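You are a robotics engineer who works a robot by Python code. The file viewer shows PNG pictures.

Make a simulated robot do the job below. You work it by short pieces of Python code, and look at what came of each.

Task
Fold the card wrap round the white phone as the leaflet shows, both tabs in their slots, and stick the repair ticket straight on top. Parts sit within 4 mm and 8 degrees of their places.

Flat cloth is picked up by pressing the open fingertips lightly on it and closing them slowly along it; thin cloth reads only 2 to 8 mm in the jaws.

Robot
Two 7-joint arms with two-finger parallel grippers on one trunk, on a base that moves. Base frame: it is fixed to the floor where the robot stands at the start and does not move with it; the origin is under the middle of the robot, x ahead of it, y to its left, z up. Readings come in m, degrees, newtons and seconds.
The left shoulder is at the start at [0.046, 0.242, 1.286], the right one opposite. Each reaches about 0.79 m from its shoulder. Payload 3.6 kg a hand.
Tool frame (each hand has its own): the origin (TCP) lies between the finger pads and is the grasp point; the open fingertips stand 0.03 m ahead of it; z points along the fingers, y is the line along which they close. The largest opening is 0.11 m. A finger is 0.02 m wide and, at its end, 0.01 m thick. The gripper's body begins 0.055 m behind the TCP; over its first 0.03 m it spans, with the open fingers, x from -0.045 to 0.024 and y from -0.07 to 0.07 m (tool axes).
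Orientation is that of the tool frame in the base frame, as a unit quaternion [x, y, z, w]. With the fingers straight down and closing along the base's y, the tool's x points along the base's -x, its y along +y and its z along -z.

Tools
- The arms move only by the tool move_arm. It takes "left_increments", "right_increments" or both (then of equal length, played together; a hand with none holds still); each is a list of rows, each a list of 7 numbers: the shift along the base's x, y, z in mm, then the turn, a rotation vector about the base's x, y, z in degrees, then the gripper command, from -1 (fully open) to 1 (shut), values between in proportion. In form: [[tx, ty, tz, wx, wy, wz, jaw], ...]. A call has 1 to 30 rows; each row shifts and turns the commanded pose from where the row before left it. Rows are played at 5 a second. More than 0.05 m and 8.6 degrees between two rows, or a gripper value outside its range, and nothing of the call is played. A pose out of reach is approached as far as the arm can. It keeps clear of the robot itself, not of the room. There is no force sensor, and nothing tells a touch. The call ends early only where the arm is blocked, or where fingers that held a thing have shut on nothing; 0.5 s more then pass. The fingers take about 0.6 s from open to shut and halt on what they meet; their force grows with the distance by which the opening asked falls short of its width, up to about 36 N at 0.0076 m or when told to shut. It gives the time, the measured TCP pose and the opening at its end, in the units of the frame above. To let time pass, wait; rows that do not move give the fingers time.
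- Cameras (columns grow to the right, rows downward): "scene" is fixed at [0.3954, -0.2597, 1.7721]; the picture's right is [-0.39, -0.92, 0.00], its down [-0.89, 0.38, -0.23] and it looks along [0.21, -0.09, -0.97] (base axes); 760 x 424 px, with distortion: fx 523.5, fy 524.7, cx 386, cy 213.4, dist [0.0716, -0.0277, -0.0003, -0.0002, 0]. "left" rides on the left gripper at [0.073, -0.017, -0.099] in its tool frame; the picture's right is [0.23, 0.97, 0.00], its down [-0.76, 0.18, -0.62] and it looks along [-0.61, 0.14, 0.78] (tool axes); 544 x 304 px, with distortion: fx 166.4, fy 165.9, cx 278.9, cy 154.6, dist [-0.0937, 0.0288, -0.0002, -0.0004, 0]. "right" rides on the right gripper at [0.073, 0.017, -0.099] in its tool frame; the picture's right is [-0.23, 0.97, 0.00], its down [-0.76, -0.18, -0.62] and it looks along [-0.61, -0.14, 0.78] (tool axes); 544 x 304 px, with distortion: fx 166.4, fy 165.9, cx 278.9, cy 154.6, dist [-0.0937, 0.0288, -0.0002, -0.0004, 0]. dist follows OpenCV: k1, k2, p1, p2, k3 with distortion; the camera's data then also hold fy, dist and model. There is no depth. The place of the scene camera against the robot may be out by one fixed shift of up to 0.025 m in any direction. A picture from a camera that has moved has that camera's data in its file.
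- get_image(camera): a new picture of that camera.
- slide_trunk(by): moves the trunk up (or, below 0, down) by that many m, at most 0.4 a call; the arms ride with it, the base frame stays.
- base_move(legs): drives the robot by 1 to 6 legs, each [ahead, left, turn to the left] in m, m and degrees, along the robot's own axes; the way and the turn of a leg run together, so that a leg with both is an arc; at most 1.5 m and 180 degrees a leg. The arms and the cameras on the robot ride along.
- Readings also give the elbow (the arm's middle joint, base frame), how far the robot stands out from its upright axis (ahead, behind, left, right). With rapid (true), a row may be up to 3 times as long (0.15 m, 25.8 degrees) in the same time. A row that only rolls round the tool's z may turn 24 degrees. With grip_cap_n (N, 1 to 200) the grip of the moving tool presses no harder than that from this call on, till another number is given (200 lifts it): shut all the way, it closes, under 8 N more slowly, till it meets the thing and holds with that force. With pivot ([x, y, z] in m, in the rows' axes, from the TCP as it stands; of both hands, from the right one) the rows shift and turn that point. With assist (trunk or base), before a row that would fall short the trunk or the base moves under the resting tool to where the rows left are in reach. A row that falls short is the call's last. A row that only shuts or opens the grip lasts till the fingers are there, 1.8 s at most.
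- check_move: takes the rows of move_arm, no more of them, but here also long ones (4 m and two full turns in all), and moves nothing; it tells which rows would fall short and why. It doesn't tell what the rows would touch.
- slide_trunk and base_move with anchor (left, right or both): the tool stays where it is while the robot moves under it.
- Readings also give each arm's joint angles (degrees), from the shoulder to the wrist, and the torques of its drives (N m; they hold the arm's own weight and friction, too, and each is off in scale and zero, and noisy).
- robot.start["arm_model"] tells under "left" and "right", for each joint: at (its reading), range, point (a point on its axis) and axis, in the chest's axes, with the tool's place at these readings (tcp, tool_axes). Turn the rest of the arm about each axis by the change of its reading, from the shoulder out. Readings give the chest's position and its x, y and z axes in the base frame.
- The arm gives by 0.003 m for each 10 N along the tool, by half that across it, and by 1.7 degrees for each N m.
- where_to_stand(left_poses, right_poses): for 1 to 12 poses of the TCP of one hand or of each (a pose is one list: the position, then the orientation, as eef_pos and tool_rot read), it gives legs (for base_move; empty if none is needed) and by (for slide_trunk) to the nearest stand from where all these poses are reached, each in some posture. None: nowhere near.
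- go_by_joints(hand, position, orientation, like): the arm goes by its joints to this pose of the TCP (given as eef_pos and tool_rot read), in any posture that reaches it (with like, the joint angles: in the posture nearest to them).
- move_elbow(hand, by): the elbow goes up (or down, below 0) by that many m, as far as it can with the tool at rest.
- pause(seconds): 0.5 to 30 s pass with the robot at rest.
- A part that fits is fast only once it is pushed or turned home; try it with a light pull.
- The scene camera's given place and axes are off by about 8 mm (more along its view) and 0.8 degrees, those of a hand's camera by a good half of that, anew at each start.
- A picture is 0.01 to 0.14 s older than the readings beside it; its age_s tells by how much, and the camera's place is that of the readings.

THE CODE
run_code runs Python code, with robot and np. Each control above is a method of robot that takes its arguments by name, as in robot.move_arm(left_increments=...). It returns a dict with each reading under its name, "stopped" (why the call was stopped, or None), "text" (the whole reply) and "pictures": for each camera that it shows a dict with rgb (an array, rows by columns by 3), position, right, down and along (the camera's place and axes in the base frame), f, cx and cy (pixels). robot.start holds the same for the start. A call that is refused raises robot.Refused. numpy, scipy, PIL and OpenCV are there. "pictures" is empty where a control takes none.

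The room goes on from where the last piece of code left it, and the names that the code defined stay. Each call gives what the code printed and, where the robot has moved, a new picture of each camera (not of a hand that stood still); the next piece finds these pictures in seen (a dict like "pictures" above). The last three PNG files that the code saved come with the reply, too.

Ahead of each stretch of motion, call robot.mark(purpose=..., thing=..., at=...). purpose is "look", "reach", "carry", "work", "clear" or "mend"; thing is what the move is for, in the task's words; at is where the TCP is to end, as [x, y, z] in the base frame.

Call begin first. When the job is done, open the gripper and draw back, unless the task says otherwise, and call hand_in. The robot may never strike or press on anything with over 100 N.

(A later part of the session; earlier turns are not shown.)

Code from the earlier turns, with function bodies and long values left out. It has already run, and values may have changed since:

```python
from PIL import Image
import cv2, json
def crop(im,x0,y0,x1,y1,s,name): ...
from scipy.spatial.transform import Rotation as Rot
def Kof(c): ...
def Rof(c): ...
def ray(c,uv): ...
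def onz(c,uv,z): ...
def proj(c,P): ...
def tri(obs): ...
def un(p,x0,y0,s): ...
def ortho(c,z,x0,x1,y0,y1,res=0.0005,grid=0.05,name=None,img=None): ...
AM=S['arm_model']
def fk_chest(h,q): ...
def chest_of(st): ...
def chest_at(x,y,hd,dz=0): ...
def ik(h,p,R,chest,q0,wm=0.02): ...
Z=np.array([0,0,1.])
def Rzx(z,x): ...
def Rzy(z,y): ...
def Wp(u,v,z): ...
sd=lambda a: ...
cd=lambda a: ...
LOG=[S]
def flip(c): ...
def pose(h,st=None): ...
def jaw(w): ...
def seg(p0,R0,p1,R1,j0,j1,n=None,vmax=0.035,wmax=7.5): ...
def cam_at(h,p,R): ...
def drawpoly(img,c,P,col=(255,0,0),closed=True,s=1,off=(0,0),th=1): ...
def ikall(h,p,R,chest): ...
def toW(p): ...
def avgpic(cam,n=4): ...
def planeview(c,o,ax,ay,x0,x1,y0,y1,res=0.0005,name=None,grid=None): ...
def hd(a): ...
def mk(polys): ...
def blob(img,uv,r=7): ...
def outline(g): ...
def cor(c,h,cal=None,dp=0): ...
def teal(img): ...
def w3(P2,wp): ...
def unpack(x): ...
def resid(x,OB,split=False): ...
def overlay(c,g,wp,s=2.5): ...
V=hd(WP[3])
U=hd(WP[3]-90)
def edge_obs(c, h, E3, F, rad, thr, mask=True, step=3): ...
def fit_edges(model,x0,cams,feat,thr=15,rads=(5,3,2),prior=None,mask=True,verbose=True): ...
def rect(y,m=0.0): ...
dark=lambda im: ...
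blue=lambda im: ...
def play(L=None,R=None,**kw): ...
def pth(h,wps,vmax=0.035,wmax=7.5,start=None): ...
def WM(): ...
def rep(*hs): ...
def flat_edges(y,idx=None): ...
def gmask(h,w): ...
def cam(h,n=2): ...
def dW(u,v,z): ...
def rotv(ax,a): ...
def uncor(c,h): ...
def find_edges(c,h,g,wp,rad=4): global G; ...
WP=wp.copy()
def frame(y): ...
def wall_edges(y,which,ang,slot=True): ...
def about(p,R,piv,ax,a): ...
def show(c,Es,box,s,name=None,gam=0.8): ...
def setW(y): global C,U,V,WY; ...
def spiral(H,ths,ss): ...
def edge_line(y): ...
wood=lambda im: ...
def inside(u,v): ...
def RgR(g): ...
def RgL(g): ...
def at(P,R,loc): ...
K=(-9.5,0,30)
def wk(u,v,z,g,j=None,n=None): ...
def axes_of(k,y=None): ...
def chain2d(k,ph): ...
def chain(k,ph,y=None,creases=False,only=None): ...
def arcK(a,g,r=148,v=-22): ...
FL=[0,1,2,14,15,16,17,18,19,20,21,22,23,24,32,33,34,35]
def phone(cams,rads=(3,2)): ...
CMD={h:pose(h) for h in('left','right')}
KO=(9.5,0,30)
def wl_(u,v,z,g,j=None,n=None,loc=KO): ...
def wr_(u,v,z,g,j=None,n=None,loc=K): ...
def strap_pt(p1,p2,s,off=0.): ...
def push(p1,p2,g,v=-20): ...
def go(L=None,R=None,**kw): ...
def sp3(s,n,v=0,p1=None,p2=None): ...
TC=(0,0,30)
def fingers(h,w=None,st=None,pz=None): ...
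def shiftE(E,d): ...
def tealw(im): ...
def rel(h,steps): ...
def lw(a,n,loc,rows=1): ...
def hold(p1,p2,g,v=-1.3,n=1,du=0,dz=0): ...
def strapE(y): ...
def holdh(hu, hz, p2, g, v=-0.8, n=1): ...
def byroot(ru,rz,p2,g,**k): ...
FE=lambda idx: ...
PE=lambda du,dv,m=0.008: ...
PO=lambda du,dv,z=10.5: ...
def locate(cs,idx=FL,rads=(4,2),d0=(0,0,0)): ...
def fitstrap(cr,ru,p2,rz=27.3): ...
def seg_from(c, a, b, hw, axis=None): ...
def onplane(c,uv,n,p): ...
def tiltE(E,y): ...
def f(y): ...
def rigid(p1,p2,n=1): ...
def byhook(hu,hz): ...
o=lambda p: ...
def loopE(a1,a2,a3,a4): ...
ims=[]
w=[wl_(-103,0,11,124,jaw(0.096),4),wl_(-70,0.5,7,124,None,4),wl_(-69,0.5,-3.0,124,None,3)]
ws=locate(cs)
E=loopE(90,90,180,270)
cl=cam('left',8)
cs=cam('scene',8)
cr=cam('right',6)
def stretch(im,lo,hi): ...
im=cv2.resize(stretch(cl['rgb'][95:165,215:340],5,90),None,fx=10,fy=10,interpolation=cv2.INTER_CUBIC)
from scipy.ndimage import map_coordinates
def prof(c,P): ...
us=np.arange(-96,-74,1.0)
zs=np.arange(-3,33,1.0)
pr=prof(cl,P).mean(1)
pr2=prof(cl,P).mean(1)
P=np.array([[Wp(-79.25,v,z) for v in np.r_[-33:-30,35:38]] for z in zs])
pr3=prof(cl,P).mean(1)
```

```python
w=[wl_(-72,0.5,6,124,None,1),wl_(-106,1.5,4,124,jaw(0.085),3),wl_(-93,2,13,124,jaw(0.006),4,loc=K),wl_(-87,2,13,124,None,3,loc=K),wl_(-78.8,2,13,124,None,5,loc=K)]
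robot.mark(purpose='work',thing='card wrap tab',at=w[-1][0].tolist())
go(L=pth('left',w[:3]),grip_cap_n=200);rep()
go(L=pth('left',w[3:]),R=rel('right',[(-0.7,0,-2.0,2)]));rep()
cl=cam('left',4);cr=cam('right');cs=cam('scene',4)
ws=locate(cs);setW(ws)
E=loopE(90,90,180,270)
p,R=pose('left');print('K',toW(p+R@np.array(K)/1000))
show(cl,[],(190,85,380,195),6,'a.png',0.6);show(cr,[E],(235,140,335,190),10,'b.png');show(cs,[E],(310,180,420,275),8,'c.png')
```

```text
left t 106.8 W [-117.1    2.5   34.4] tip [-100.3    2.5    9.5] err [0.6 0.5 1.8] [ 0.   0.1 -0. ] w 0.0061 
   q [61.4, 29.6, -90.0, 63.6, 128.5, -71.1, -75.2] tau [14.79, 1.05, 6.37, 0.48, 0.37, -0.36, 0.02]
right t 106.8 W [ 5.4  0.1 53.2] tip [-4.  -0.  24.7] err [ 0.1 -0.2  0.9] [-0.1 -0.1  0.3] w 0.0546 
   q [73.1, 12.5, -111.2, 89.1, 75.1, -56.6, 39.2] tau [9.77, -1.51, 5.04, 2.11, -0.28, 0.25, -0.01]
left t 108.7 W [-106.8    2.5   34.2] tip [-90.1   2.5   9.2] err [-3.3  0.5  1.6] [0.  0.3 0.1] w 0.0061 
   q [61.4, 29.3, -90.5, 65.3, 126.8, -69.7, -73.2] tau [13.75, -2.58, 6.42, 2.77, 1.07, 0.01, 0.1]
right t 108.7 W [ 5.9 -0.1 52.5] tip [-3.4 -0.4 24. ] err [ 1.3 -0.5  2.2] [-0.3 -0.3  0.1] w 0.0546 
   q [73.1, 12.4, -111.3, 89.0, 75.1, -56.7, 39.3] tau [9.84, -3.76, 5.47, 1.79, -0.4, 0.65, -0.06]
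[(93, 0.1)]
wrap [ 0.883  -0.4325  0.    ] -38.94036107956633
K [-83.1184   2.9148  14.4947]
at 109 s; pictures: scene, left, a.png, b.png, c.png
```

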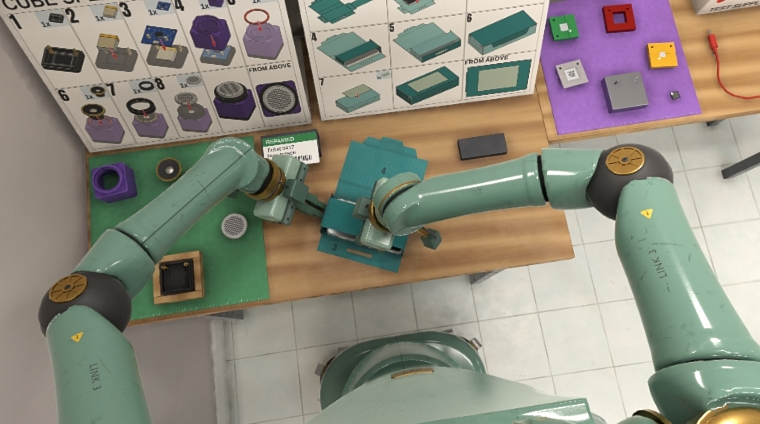

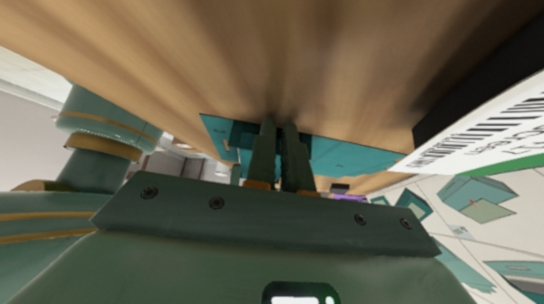

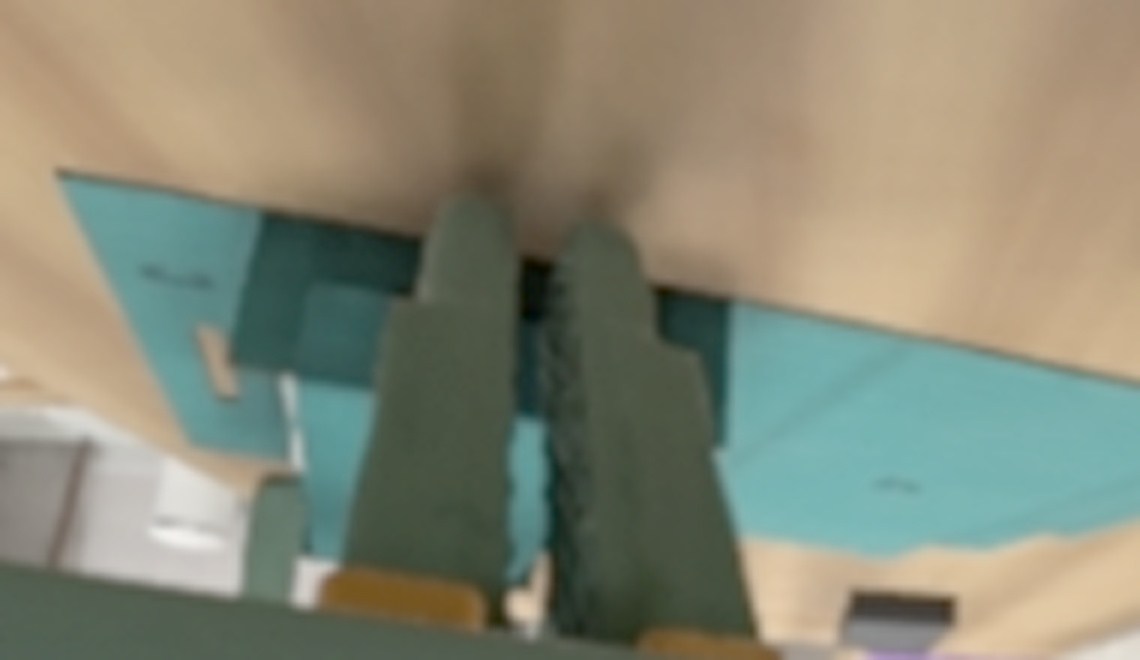

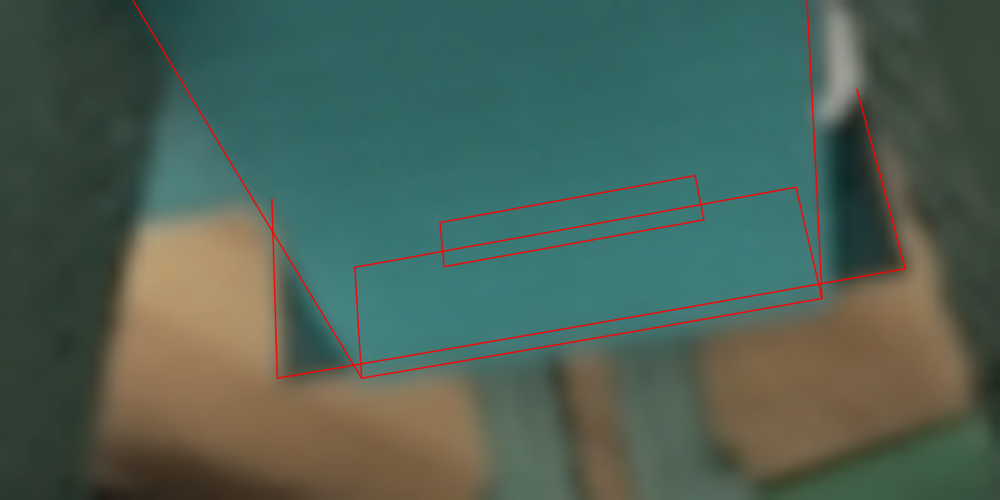

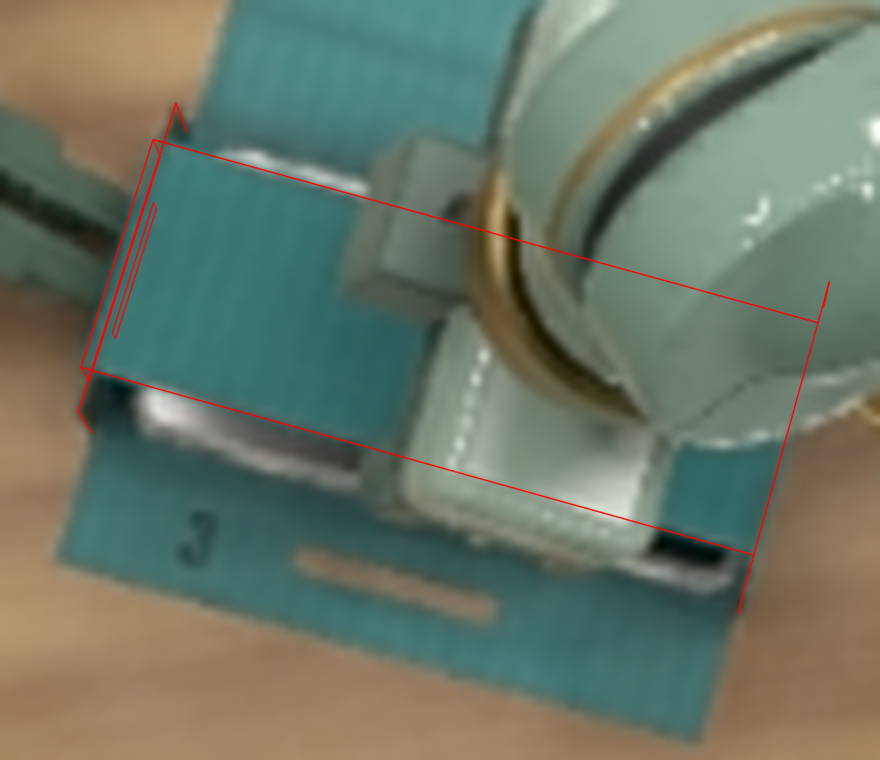

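```python
def jac(h,st,loc=TC):
    cp,cR=chest_of(st);q=np.array(st[h+'_joint angles'],float);a,B,_=fk_chest(h,q);J=[]
    l=np.array(loc)/1000
    for i in range(7):
        q2=q.copy();q2[i]+=0.01;a2,B2,_=fk_chest(h,q2)
        J.append(np.r_[cR@(a2+B2@l-a-B@l),cR@cv2.Rodrigues(B2@B.T)[0].ravel()]/np.radians(0.01))
    return np.array(J)
WM3=np.array([U,V,Z])
def force(h,st,ref):
    J=jac(h,st)[:,:3];d=np.array(st[h+'_joint torques'])-np.array(ref[h+'_joint torques']);w=1/np.array([1,1,.5,.5,.2,.2,.1])
    return WM3@np.linalg.lstsq(J*w[:,None],d*w,rcond=None)[0]
for s in LOG[-14:]:
    R=Rot.from_quat(s['left_tool_rot']).as_matrix();p=np.array(s['left_eef_pos'])
    print(round(s['t'],1),toW(p+R@np.array(K)/1000).round(1),s['left_grip_width'],s['left_joint torques'],force('left',s,LOG[-2]).round(1),force('right',s,LOG[-2]).round(1))
print(jac('left',LOG[-1])[:,:3]@WM3.T)
```

```text
87.1 [-50.6   1.   23.3] 0.075 [15.35, 2.53, 6.4, 0.73, 0.12, -0.5, 0.13] [-1.6 -0.9  1.2] [ 8.8 -2.1  0.5]
88.7 [-51.4   0.5  23.1] 0.075 [14.98, 1.63, 6.45, 1.88, 0.35, -0.14, 0.1] [1.1 0.2 0.3] [ 7.9 -2.1  6.4]
90.0 [-51.2   0.6  22.5] 0.075 [15.69, 0.95, 8.1, 0.42, 0.55, 0.42, 0.33] [0.5 3.8 0.7] [ 3.8 -4.   2.7]
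91.8 [-51.4   1.4  22.7] 0.075 [15.02, 1.51, 7.33, 0.53, 0.44, 0.3, 0.23] [ 0.6  3.1 -0.5] [-1.6 -2.  -2.1]
93.0 [-51.4   1.3  22.6] 0.075 [15.36, 1.04, 6.99, 0.78, 0.41, 0.3, 0.31] [ 1.2  3.  -1. ] [-0.8 -1.7 -1.1]
94.0 [-50.5   0.3  22.1] 0.075 [15.46, 1.32, 8.12, -0.11, 0.28, 0.37, 0.23] [-0.5  4.2 -0.1] [ 0.3 -1.8 -2. ]
94.4 [-50.5   0.1  22.2] 0.0752 [16.31, 1.46, 7.72, 0.75, 0.49, 0.33, 0.26] [0.1 3.  1.2] [ 1.  -1.6 -2.2]
95.1 [-51.9   2.   22.6] 0.0844 [14.42, 1.62, 6.74, 1.51, 0.32, -0.14, 0.06] [0.8 0.5 0.1] [ 1.3 -0.8 -1.4]
97.7 [-72.8   3.8  14.7] 0.0293 [13.41, -0.62, 5.65, 1.94, 0.56, -0.23, 0.04] [ 3.7  0.  -2.5] [-0.6  0.8 -1. ]
100.5 [-89.9   2.4  18.3] 0.0291 [14.69, 1.18, 6.41, 0.83, 0.38, -0.3, 0.08] [ 0.4  0.1 -0. ] [ 0.3 -0.4  0.6]
102.9 [-55.5   1.5  13.1] 0.0959 [11.8, 1.06, 4.69, 0.16, -0.21, -0.47, 0.03] [ 1.3  0.3 -6.7] [-0.4 -0.8 -0. ]
104.0 [-55.5   1.5  13. ] 0.0959 [12.09, 1.28, 4.85, -0.27, -0.35, -0.29, 0.05] [ 0.9  1.6 -7.5] [-1.  -1.8 -0.2]
106.8 [-93.3   2.9  14.8] 0.0061 [14.79, 1.05, 6.37, 0.48, 0.37, -0.36, 0.02] [0. 0. 0.] [0. 0. 0.]
108.7 [-83.1   2.9  14.5] 0.0061 [13.75, -2.58, 6.42, 2.77, 1.07, 0.01, 0.1] [ 6.   0.8 -1.3] [-4.2 -0.2 -3. ]
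[[-0.1994  0.4319  0.3991]
 [-0.5841 -0.1497 -0.0702]
 [ 0.0224  0.3339  0.2901]
 [ 0.3703 -0.0689  0.1388]
 [ 0.1573  0.0083  0.1049]
 [ 0.0453  0.1825  0.0306]
 [-0.0001 -0.     -0.    ]]
at 109 s; pictures: none, as the robot has not moved
```

```python
cl=cam('left',12)
im=cv2.resize(stretch(cl['rgb'][105:170,215:330],0,80),None,fx=11,fy=11,interpolation=cv2.INTER_CUBIC);Image.fromarray(im).save('a.png')
c2=dict(cl);c2['rgb']=stretch(cl['rgb'],0,70)
planeview(c2,Wp(-79.25,0,0),-V,Z,-0.045,0.045,-0.008,0.035,0.00008,'b.png',0.005)
for vv in [(-1,3),(2,6),(-24,-19),(-34,-29)]:
    P=np.array([[Wp(-79.25,v,z) for v in np.arange(*vv,1.0)] for z in zs]);print(vv,prof(cl,P).mean(1)[:,1].round())
```

```text
(-1, 3) [36. 36. 38. 39. 41. 42. 42. 43. 44. 44. 44. 44. 45. 45. 45. 45. 44. 44. 43. 43. 43. 43. 43. 43. 43. 42. 42. 42. 42. 42. 42. 42. 42. 42. 42. 42.]
(2, 6) [35. 34. 34. 33. 29. 25. 25. 27. 27. 27. 27. 28. 30. 31. 32. 33. 34. 35. 35. 36. 37. 39. 40. 40. 40. 39. 39. 40. 41. 41. 42. 42. 42. 42. 42. 42.]
(-24, -19) [ 67.  62.  59.  55.  41.  24.  18.  20.  21.  22.  24.  25.  26.  25.  27.  35.  46.  50.  50.  49.  50.  51.  51.  52.  53.  51.  50.  48.  47.  47.  50.
  70.  96. 111. 116. 117.]
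(-34, -29) [94. 90. 87. 80. 60. 36. 25. 27. 29. 31. 34. 36. 37. 38. 38. 38. 39. 40. 41. 42. 43. 43. 43. 43. 42. 43. 44. 45. 45. 46. 52. 67. 80. 86. 88. 86.]
at 109 s; pictures: a.png, b.png
```

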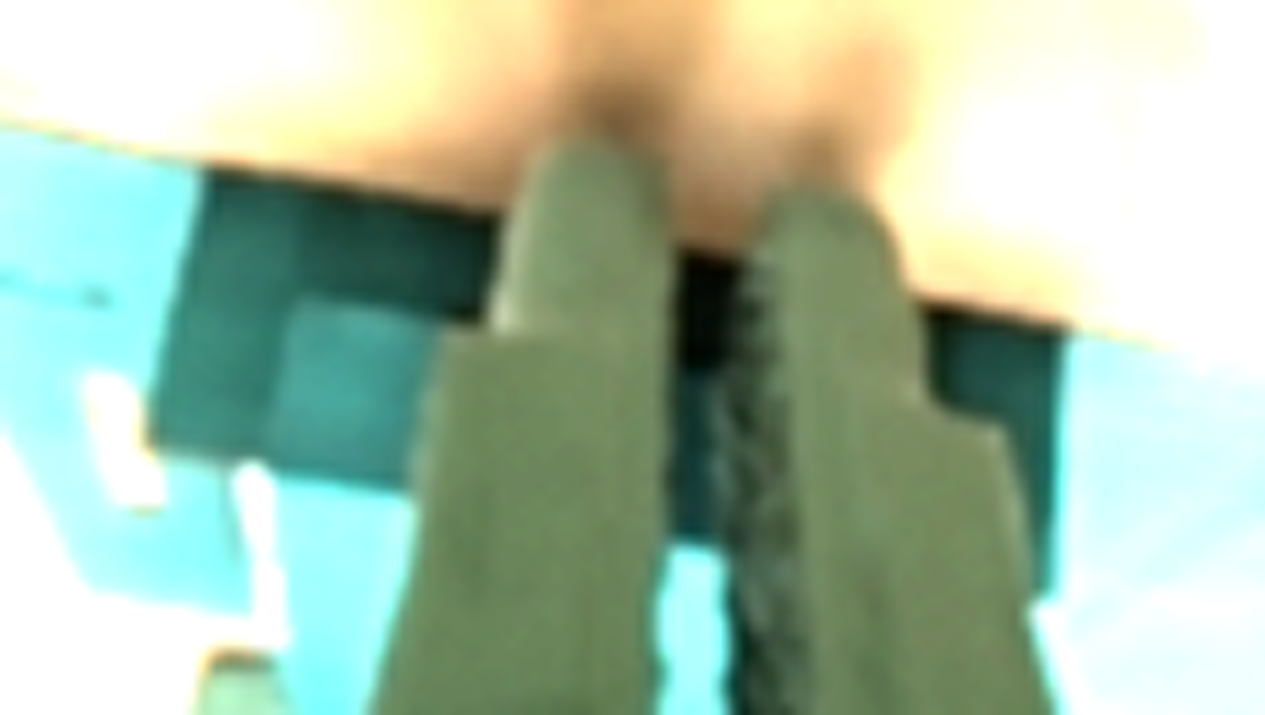

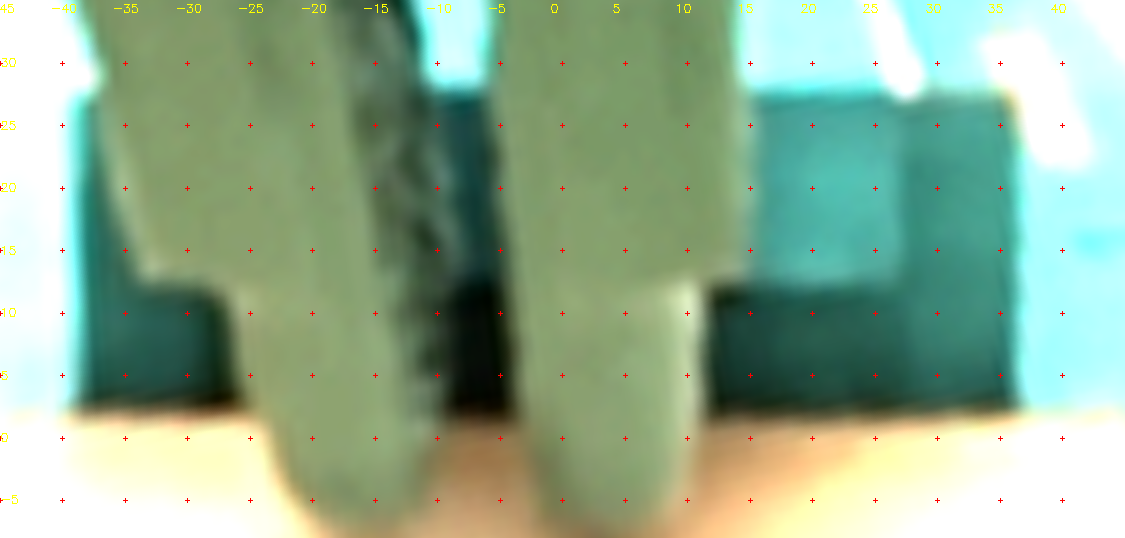

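```python
robot.mark(purpose='clear',thing='card wrap tab',at=(CMD['left'][0]+dW(-18,0,3)).tolist())
go(L=rel('left',[(-7,0,0,2),(-11,0,3,3,jaw(0.05))]));rep()
cl=cam('left',8);cs=cam('scene',6);cr=cam('right')
ws=locate(cs);setW(ws)
def flapcheck():
    c2=dict(cl);c2['rgb']=stretch(cl['rgb'],0,90)
    planeview(c2,Wp(-79.25,0,0),-V,Z,-0.045,0.045,-0.008,0.035,0.00008,'a.png',0.005)
    planeview(cs,Wp(0,0,12),U,V,-0.10,-0.06,-0.045,0.045,0.0001,'b.png',0.005)
    P=np.array([[Wp(u,v,12) for v in np.arange(-22,22,1.0)] for u in us]);print(us);print(prof(cs,P).mean(1).T.round())
    P=np.array([[Wp(-79.25,v,z) for v in np.arange(-8,10,1.0)] for z in zs]);print(prof(cl,P).mean(1)[:,1].round())
flapcheck()
```

```text
left t 110.0 W [-122.1    2.1   36.1] tip [-105.4    2.2   11.2] err [ 0.2 -0.2  0.5] [ 0.1  0.2 -0. ] w 0.0502 
   q [61.5, 30.0, -89.4, 63.7, 128.4, -71.9, -74.9] tau [15.47, 1.77, 6.42, 0.48, 0.4, -0.29, -0.01]
right t 110.0 W [ 3.8  1.4 51.5] tip [-5.5  1.1 23. ] err [0.1 0.6 1.2] [-0.2 -0.4  0.3] w 0.0546 
   q [73.1, 12.2, -111.2, 88.8, 75.3, -56.7, 39.0] tau [9.48, -1.76, 4.7, 1.89, -0.22, 0.35, 0.04]
[(93, 0.11)]
wrap [-0.9694  0.0722  0.    ] -38.77424664027692
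[-96. -95. -94. -93. -92. -91. -90. -89. -88. -87. -86. -85. -84. -83. -82. -81. -80. -79. -78. -77. -76. -75.]
[[115. 114. 113. 111. 110. 109. 107. 105. 104. 101.  97.  90.  80.  68.  57.  50.  47.  46.  46.  45.  44.  43.]
 [ 89.  88.  87.  87.  86.  85.  84.  83.  82.  82.  83.  84.  84.  85.  86.  90.  94.  98. 101. 102. 102. 101.]
 [ 63.  63.  63.  63.  62.  62.  62.  61.  62.  63.  65.  68.  71.  74.  79.  85.  90.  94.  97.  99.  99.  98.]]
[ 70.  67.  61.  47.  27.  16.  15.  17.  19.  20.  22.  21.  17.  14.  21.  35.  43.  45.  46.  46.  46.  47.  47.  48.  48.  48.  48.  48.  49.  54.  73.
  98. 113. 117. 118. 118.]
at 110 s; pictures: scene, left, a.png, b.png
```

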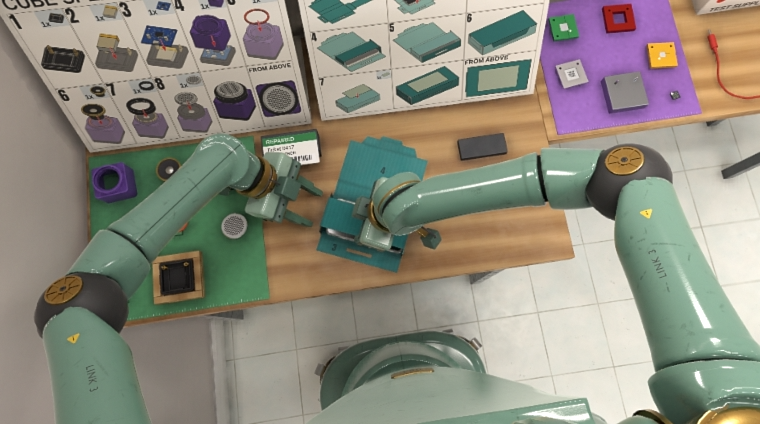

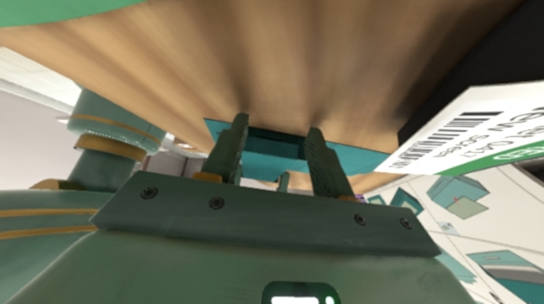

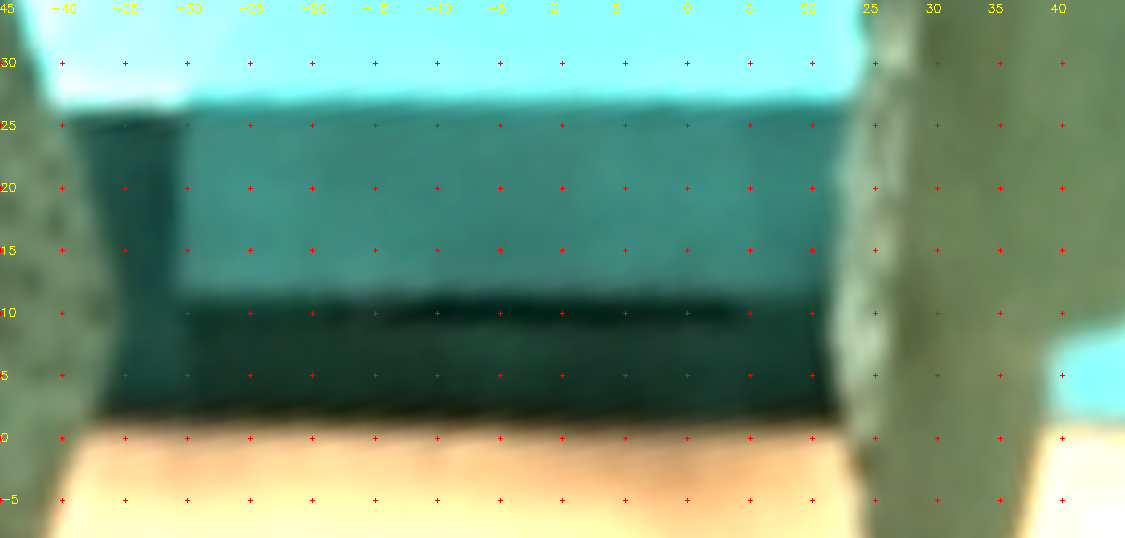

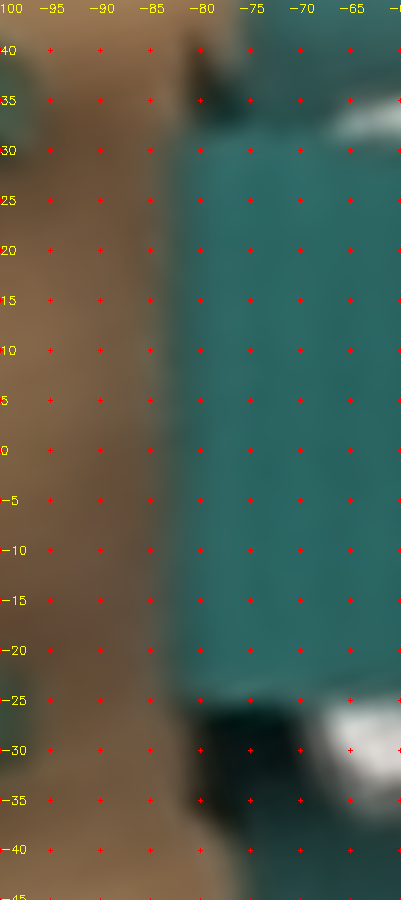

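```python
print('initial',WP,toW(np.r_[WP[:2],0.8]),WY)
print(AM['left']['range'],AM['right']['range'])
print(FL)
ch=chest_of(LOG[-1]);WY0=WY.copy()
for du,dv,dh in [(15,-15,0),(15,-15,10),(15,-15,20)]:
    setW(WY0);setW(np.r_[Wp(du,dv,0)[:2],WY0[2]+dh]);print('---',du,dv,dh,'from initial',np.linalg.norm(WY[:2]-WP[:2]).round(3),inside(78,-41))
    T=[('left','die135',wl_(-70,0,15,135,loc=K)),('left','die142',wl_(-70,0,16,142,loc=K)),('left','wipe',wl_(-12,85,138,110)),('left','pinch',wl_(-62,62,90,110,loc=TC)),
       ('right','pinch30',wr_(33,41,119,30,loc=TC)),('right','pinch15',wr_(33,66,115,15,loc=TC)),('right','wipe',wr_(33,40,100,30,loc=KO)),('right','clamp',wr_(68,-8,13,55)),('right','clamp40',wr_(35,0,16,40))]
    p,R=wl_(-62,41,90,110,loc=TC)[:2];T.append(('left','close',about(p,R,Wp(0,41,30),U,65)))
    for h,n,w in T:
        q,e,el=ik(h,w[0],w[1],ch,np.array(LOG[-1][h+'_joint angles']));print(h,n,round(e,2),q.round())
setW(WY0)
print(rotv(U,90)@V)
```

```text
initial [  0.5939  -0.2861   0.8014 -38.2896] [-4.03    1.9326  0.    ] [  0.5899  -0.288  -38.7742]
[[-66.0, 170.0], [-23.0, 147.0], [-147.0, 147.0], [2.0, 144.0], [-164.0, 164.0], [-164.0, 164.0], [-172.0, 172.0]] [[-66.0, 170.0], [-23.0, 147.0], [-147.0, 147.0], [2.0, 144.0], [-164.0, 164.0], [-164.0, 164.0], [-172.0, 172.0]]
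[0, 1, 2, 14, 15, 16, 17, 18, 19, 20, 21, 22, 23, 24, 32, 33, 34, 35]
--- 15 -15 0 from initial 0.025 26.184140220892438
left die135 0.0 [ 49.  28. -72.  63. 128. -80. -76.]
left die142 0.0 [ 46.  25. -66.  55. 134. -87. -82.]
left wipe 0.0 [ 74.  16. -86.  78. 113. -87. -30.]
left pinch 0.0 [ 71.  24. -89.  78. 112. -81. -41.]
right pinch30 0.0 [ 49.  46. -86. 112.  41. -19.  20.]
right pinch15 0.0 [ 41.  45. -81. 100.   4.   9.  37.]
right wipe 0.0 [ 51.  45. -89. 110.  34. -17.  26.]
right clamp 0.0 [  60.   37. -110.  109.   35.  -40.   47.]
right clamp40 0.0 [ 41.  38. -90. 101.  28. -23.  28.]
left close 0.0 [  -3.   34.  -35.  107.   52.  -18. -104.]
--- 15 -15 10 from initial 0.025 36.712524309120866
left die135 0.0 [ 48.  36. -77.  75. 125. -64. -72.]
left die142 0.0 [ 45.  35. -73.  69. 135. -68. -81.]
left wipe 0.0 [ 74.  20. -86.  82. 110. -83. -21.]
left pinch 0.0 [ 72.  28. -92.  85. 108. -74. -31.]
right pinch30 0.0 [  75.   41. -116.  104.   47.    2.   14.]
right pinch15 0.0 [  64.   40. -108.   91.   23.   26.   20.]
right wipe 0.0 [  73.   40. -115.  103.   45.    2.   16.]
right clamp 0.0 [  65.   37. -112.  104.   51.  -30.   22.]
right clamp40 0.0 [  56.   36. -105.   96.   52.  -11.    3.]
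left close 0.0 [ -3.  36. -44. 111. -14. -20. -34.]
--- 15 -15 20 from initial 0.025 49.023093123772846
left die135 0.0 [ 52.  42. -89.  85. 123. -44. -69.]
left die142 0.0 [ 44.  41. -79.  80. 131. -50. -79.]
left wipe 0.0 [ 75.  24. -88.  87. 106. -79. -11.]
left pinch 0.0 [ 73.  33. -95.  91. 103. -68. -19.]
right pinch30 0.0 [ 43.  38. -67.  96. 112. -44. -50.]
right pinch15 0.0 [  70.   34. -115.   80.    9.   40.   29.]
right wipe 0.0 [ 44.  37. -71.  94. 113. -41. -53.]
right clamp 0.0 [  67.   35. -113.   98.   78.  -28.  -12.]
right clamp40 0.0 [ 42.  35. -81.  89. 100. -34. -49.]
left close 0.0 [ -2.  36. -52. 113. -35. -37.  -3.]
[-0. -0.  1.]
at 110 s; pictures: none, as the robot has not moved
```

```python
p,R=CMD['right'];p0=p+dW(0,0,1.8)
p1,R1=about(p0,R,Wp(78.5,0,0),V,8.3);p1=p1+dW(18,-15,0)
pm,Rm=about(p0,R,Wp(78.5,0,0),V,3);pm=pm+dW(3,-2.5,1.5)
setW(np.r_[Wp(18,-15,0)[:2],WY[2]])
wl=[wl_(-86,2,14.5,135,-1,7,loc=K)]
robot.mark(purpose='work',thing='card wrap',at=p1.tolist())
go(L=pth('left',wl),R=pth('right',[(pm,Rm,None,2),(p1,R1,None,5)]));rep()
cl=cam('left',4);cs=cam('scene',4);cr=cam('right')
def pitchE(E,y):
    M=rotv(Z,y[2])@rotv(V,y[3]);o=Wp(78.5,0,0);d=dW(y[0],y[1],y[4] if len(y)>4 else 0)
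    return [(o+M@(e[0]-o)+d,o+M@(e[1]-o)+d,M@e[2]) for e in E]
E=pitchE(loopE(90,90,180,270)+chain(3,[0])+chain(4,[0,0,0,0]),[0,0,0,8.3])
show(cl,[E,fingers('left')],(150,60,470,220),4,'a.png',0.7);show(cs,[E],(280,120,460,290),6,'c.png')
print(toW(cl['position']),toW(np.array([0.7282,-0.2521,0.84])),toW(np.array([0.7528,-0.1548,0.84])))
```

```text
left t 111.9 W [-114.     2.2   30.6] tip [-92.7   2.1   9.4] err [-0.   0.2  1.6] [-0.2 -0.1 -0.2] w 0.1101 
   q [55.6, 29.5, -84.1, 61.0, 137.6, -75.2, -82.2] tau [14.4, 2.3, 6.15, 1.1, 0.45, -0.33, 0.09]
right t 111.9 W [12.8 -0.1 62.9] tip [-0.5 -0.2 36. ] err [-0.1 -0.8  0.7] [-0.1 -0.3  0.2] w 0.0546 
   q [69.8, 21.4, -109.5, 100.9, 59.5, -52.4, 45.6] tau [9.0, -1.53, 5.5, 2.9, -0.25, 0.56, -0.02]
[-232.6864  -11.9843   50.559 ] [-132.6325  100.3505   40.    ] [-223.8953   58.5947   40.    ]
at 112 s; pictures: scene, right, left, a.png, c.png
```

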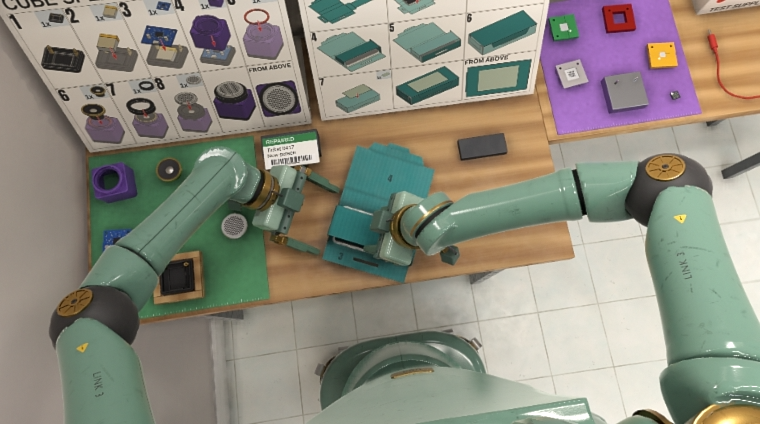

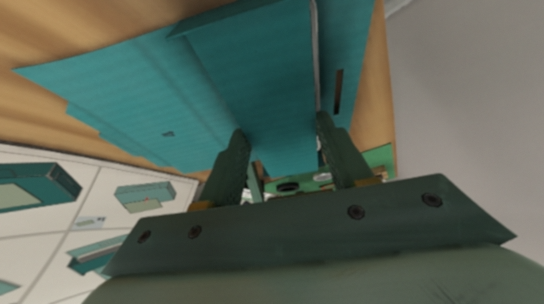

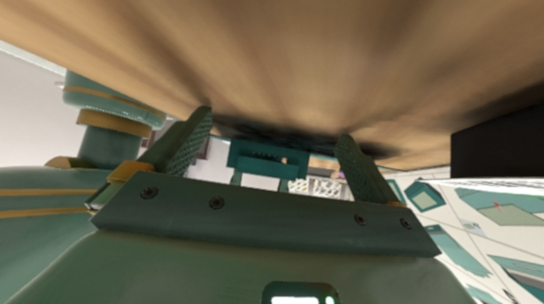

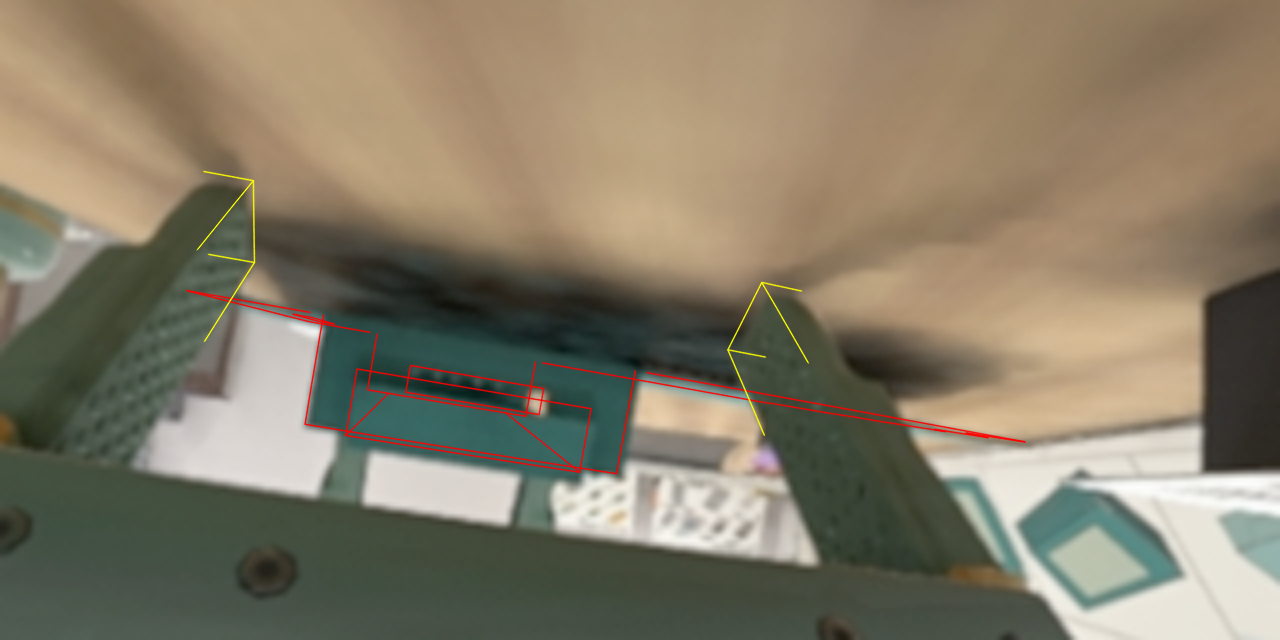

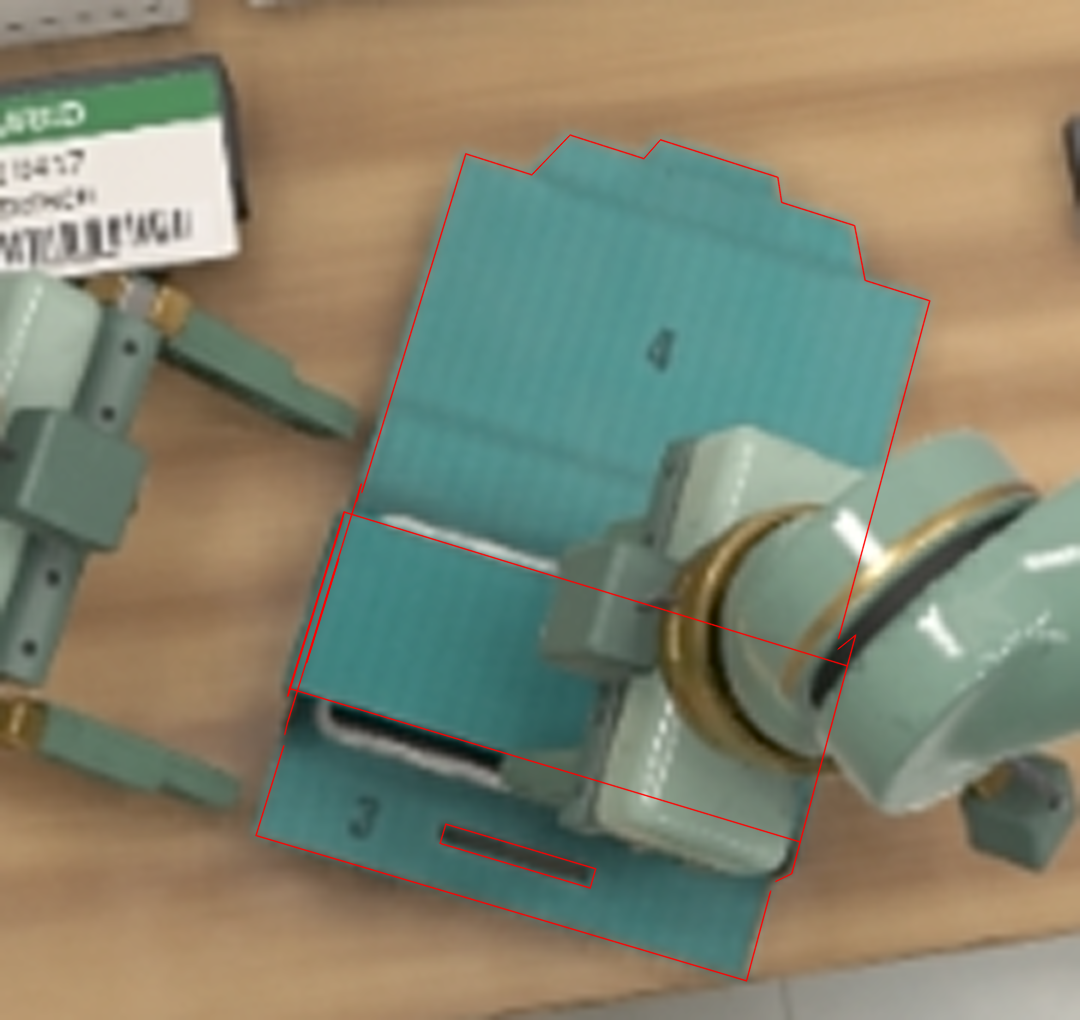

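```python
cl=cam('left',10);cs=cam('scene',8);cr=cam('right',6)
yp=fit_edges(lambda y:pitchE(FE(FL),y),np.array([0,0,0,8.0]),[('scene',cs)],teal,rads=(3,2),prior=np.array([10,10,3,0.5]));print(yp)
M=rotv(Z,yp[2])@rotv(V,yp[3]);o_=Wp(78.5,0,0)
Tp=lambda P:o_+M@(P-o_)+dW(yp[0],yp[1],0)
c2=dict(cl);c2['rgb']=stretch(cl['rgb'],0,110)
planeview(c2,Tp(Wp(-79.25,0,0)),-M@V,M@Z,-0.045,0.045,-0.008,0.038,0.00008,'a.png',0.005)
planeview(cs,Tp(Wp(0,0,14)),M@U,M@V,-0.10,-0.04,-0.045,0.045,0.0001,'b.png',0.005)
E=pitchE(loopE(90,90,179,269),yp)
show(cr,[E],(235,140,335,190),10,'c.png')
print(WM3@M.T@(cs['position']-Tp(Wp(-80,0,14))),WM3@M.T@(cl['position']-Tp(Wp(-80,0,14))))
P=np.array([[Tp(Wp(u,v,14)) for v in np.arange(-22,22,1.0)] for u in us]);print(us);print(prof(cs,P).mean(1).T.round())
```

```text
[(85, 0.23)]
[-1.1058  0.1767 -0.0032  8.3784]
[ 0.0115 -0.1684  0.9403] [-0.1556 -0.0126 -0.0092]
[-96. -95. -94. -93. -92. -91. -90. -89. -88. -87. -86. -85. -84. -83. -82. -81. -80. -79. -78. -77. -76. -75.]
[[133. 132. 130. 129. 127. 125. 122. 120. 118. 117. 115. 112. 106.  93.  74.  59.  55.  53.  51.  50.  50.  50.]
 [103. 102. 101. 100.  98.  97.  95.  94.  93.  92.  92.  92.  93.  89.  82.  81.  90.  98. 104. 107. 110. 112.]
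 [ 73.  72.  72.  72.  71.  70.  69.  69.  68.  68.  69.  71.  73.  73.  69.  72.  83.  93. 100. 104. 107. 109.]]
at 112 s; pictures: a.png, b.png, c.png
```

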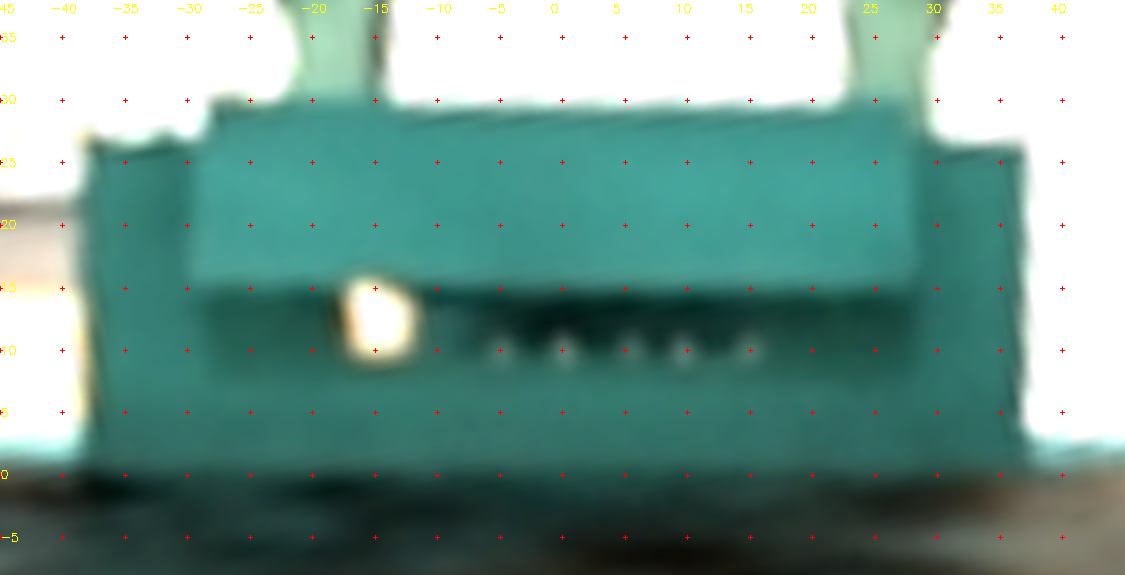

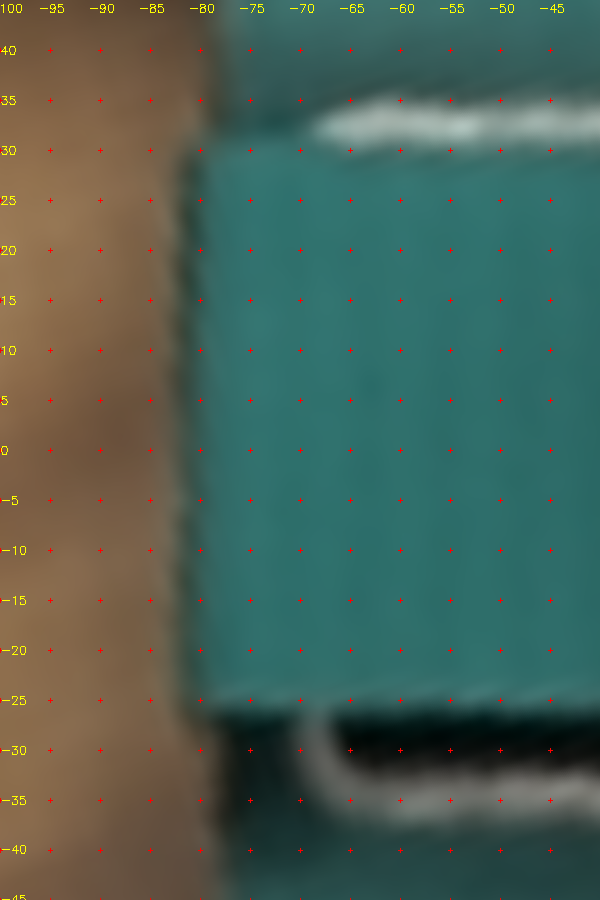

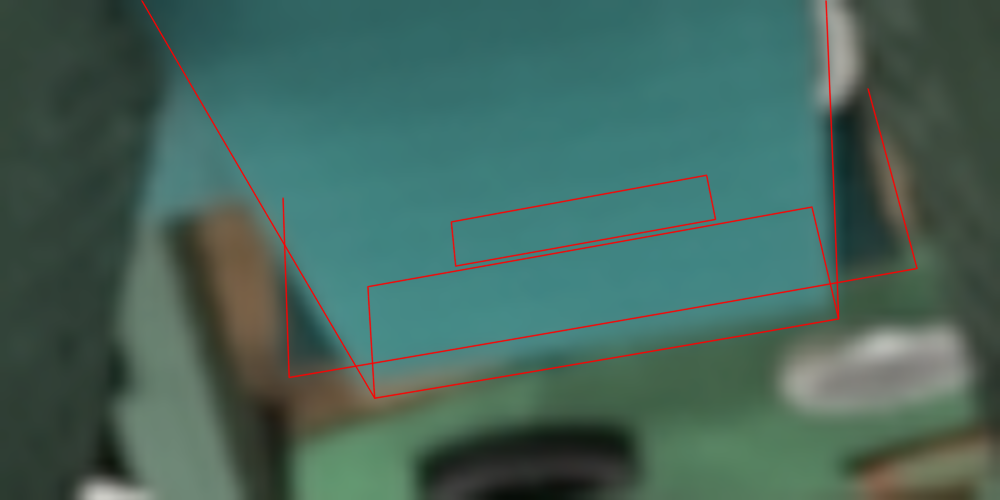

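```python
planeview(cs,Tp(Wp(0,0,9.5)),M@U,M@V,-0.09,0.09,-0.075,0.05,0.00012,'a.png',0.01)
uu=np.arange(-82,-60,1.0)
for vv in [(-29,-26.5),(-32,-29)]:
    for sg in(1,-1):
        P=np.array([[Tp(Wp(sg*u,v,9.5)) for v in np.arange(*vv,0.5)] for u in uu]);print(vv,sg*uu[0],prof(cs,P).mean(1)[:,0].round())
vs=np.arange(-44,-26,1.0)
for u0 in(-55,-45):
  for sg in(1,-1):
    P=np.array([[Tp(Wp(u,sg*v,9.5)) for u in np.arange(u0-4,u0+4)] for v in vs]);print(u0,sg*vs[0],prof(cs,P).mean(1)[:,0].round())
```

```text
(-29, -26.5) -82.0 [100.  87.  75.  62.  44.  24.  16.  12.  11.  13.  23.  37.  57.  71.  73.  59.  30.  15.   8.   6.   5.   6.]
(-29, -26.5) 82.0 [ 62.  53.  55.  76. 104. 113. 112. 111. 110. 110. 110. 109. 108. 107. 107. 107. 107. 106. 105. 106. 106. 106.]
(-32, -29) -82.0 [105.  99.  90.  72.  51.  32.  19.  16.  15.  17.  22.  35.  51.  71.  80.  84.  71.  53.  44.  35.  35.  36.]
(-32, -29) 82.0 [ 62.  48.  48.  83. 112. 120. 121. 120. 120. 122. 122. 121. 118. 117. 117. 117. 115. 113. 116. 118. 115. 113.]
-55 -44.0 [ 38.  37.  37.  37.  38.  39.  46.  61.  83. 102. 107.  95.  71.  44.  23.  11.   4.   5.]
-55 44.0 [ 58.  57.  55.  55.  53.  53.  54.  62.  82. 118. 150. 148. 120.  88.  65.  57.  54.  52.]
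-45 -44.0 [ 37.  35.  34.  35.  36.  38.  43.  57.  77.  99. 115. 114.  87.  49.  25.  12.   6.   7.]
-45 44.0 [ 56.  55.  54.  54.  53.  54.  58.  68.  90. 118. 139. 135. 107.  79.  62.  55.  52.  51.]
at 112 s; pictures: a.png
```

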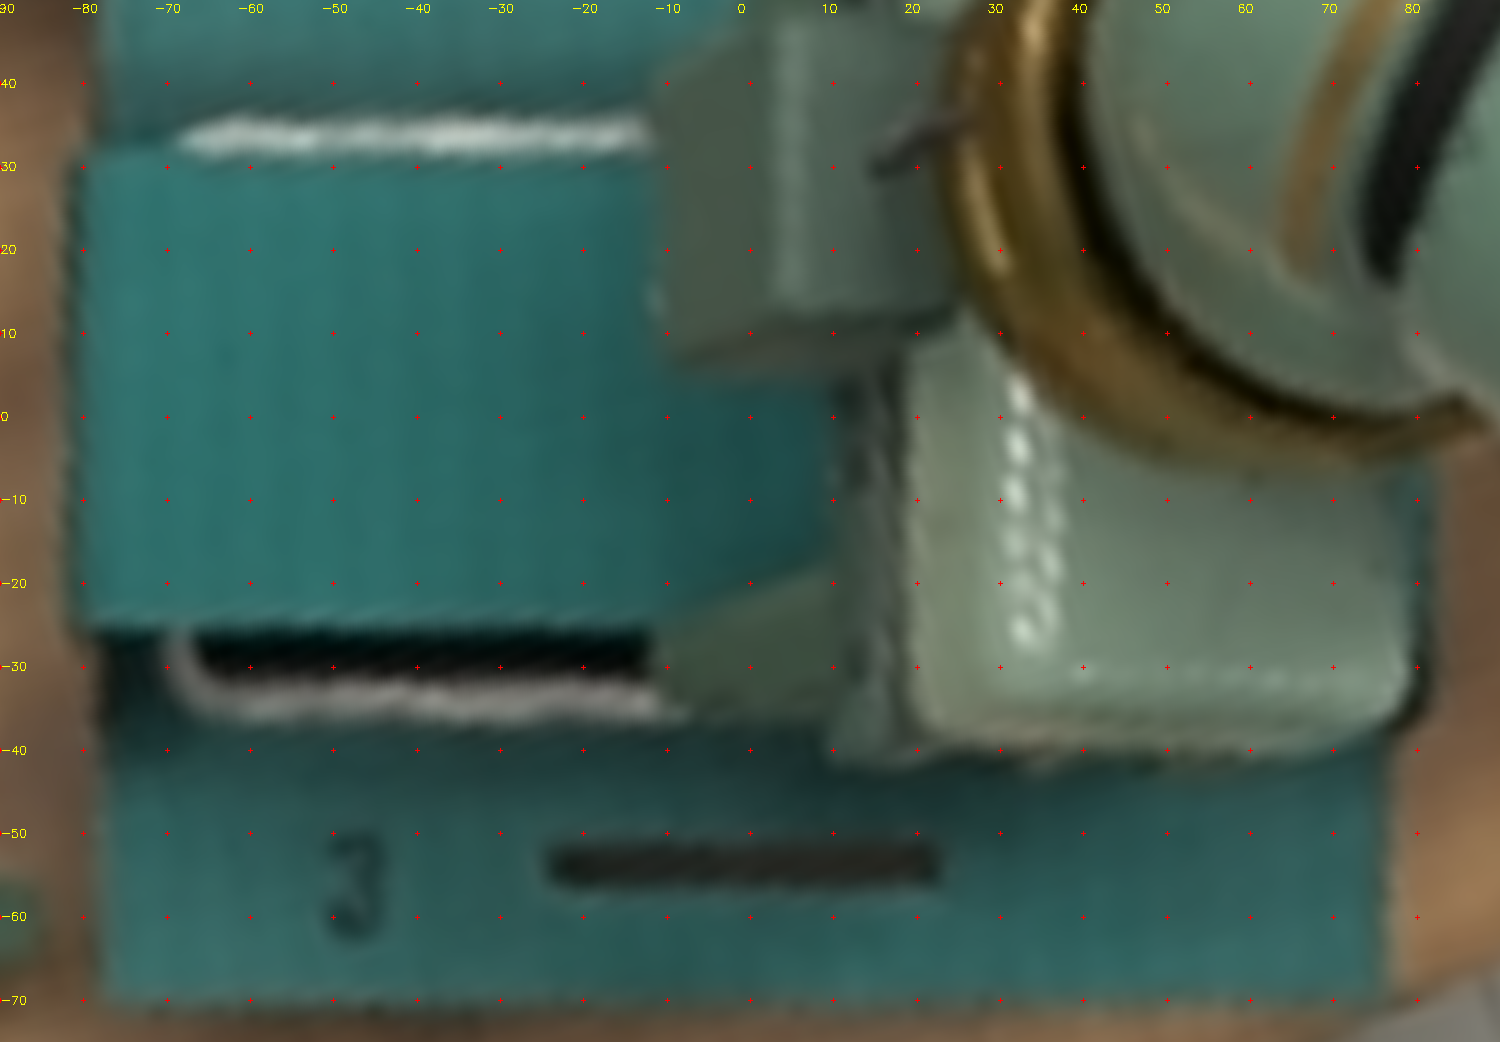

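```python
w=[wl_(-68.5,2.2,14.5,135,-1,3,loc=K)]
robot.mark(purpose='work',thing='card wrap wall 3',at=w[0][0].tolist())
PIT=(CMD['right'][0].copy(),CMD['right'][1].copy(),Wp(78.5,0,0))
def pit(a,n,dz=0,du=0):
    p,R=about(PIT[0],PIT[1],PIT[2],V,a-8.3);return (p+dW(du,0,dz),R,None,n)
REFT=LOG[-1]
go(L=pth('left',w),R=pth('right',[pit(8.3,3),pit(3.0,5)]));rep()
print(force('left',LOG[-1],REFT),force('right',LOG[-1],REFT))
cl=cam('left',3);cs=cam('scene',3);cr=cam('right')
E=pitchE(loopE(90,90,180,270)+chain(3,[35])+chain(4,[35,35,35,35]),[-1,0,0,5])
show(cl,[E,fingers('left')],(150,60,470,220),4,'a.png',0.7);show(cs,[E],(280,120,460,290),6,'c.png')
```

```text
left t 113.9 W [-97.    2.6  31.5] tip [-75.7   2.5  10.3] err [-0.6  0.4  2.5] [-0.2 -0.1 -0.2] w 0.1101 
   q [55.2, 29.0, -84.5, 63.4, 135.5, -72.9, -80.5] tau [13.66, 1.13, 6.28, 1.1, 0.44, -0.28, 0.11]
right t 113.9 W [ 7.5 -1.  55.2] tip [-3.3 -1.2 27.2] err [ 0.  -1.7 -0.7] [-0.  -0.2  0.5] w 0.0546 
   q [71.5, 17.3, -110.9, 97.4, 66.5, -56.5, 45.1] tau [9.39, -0.96, 5.2, 2.81, -0.29, 0.42, -0.04]
[ 1.1433  0.6184 -1.1713] [0.9889 0.4642 0.4032]
at 114 s; pictures: scene, right, left, a.png, c.png
```

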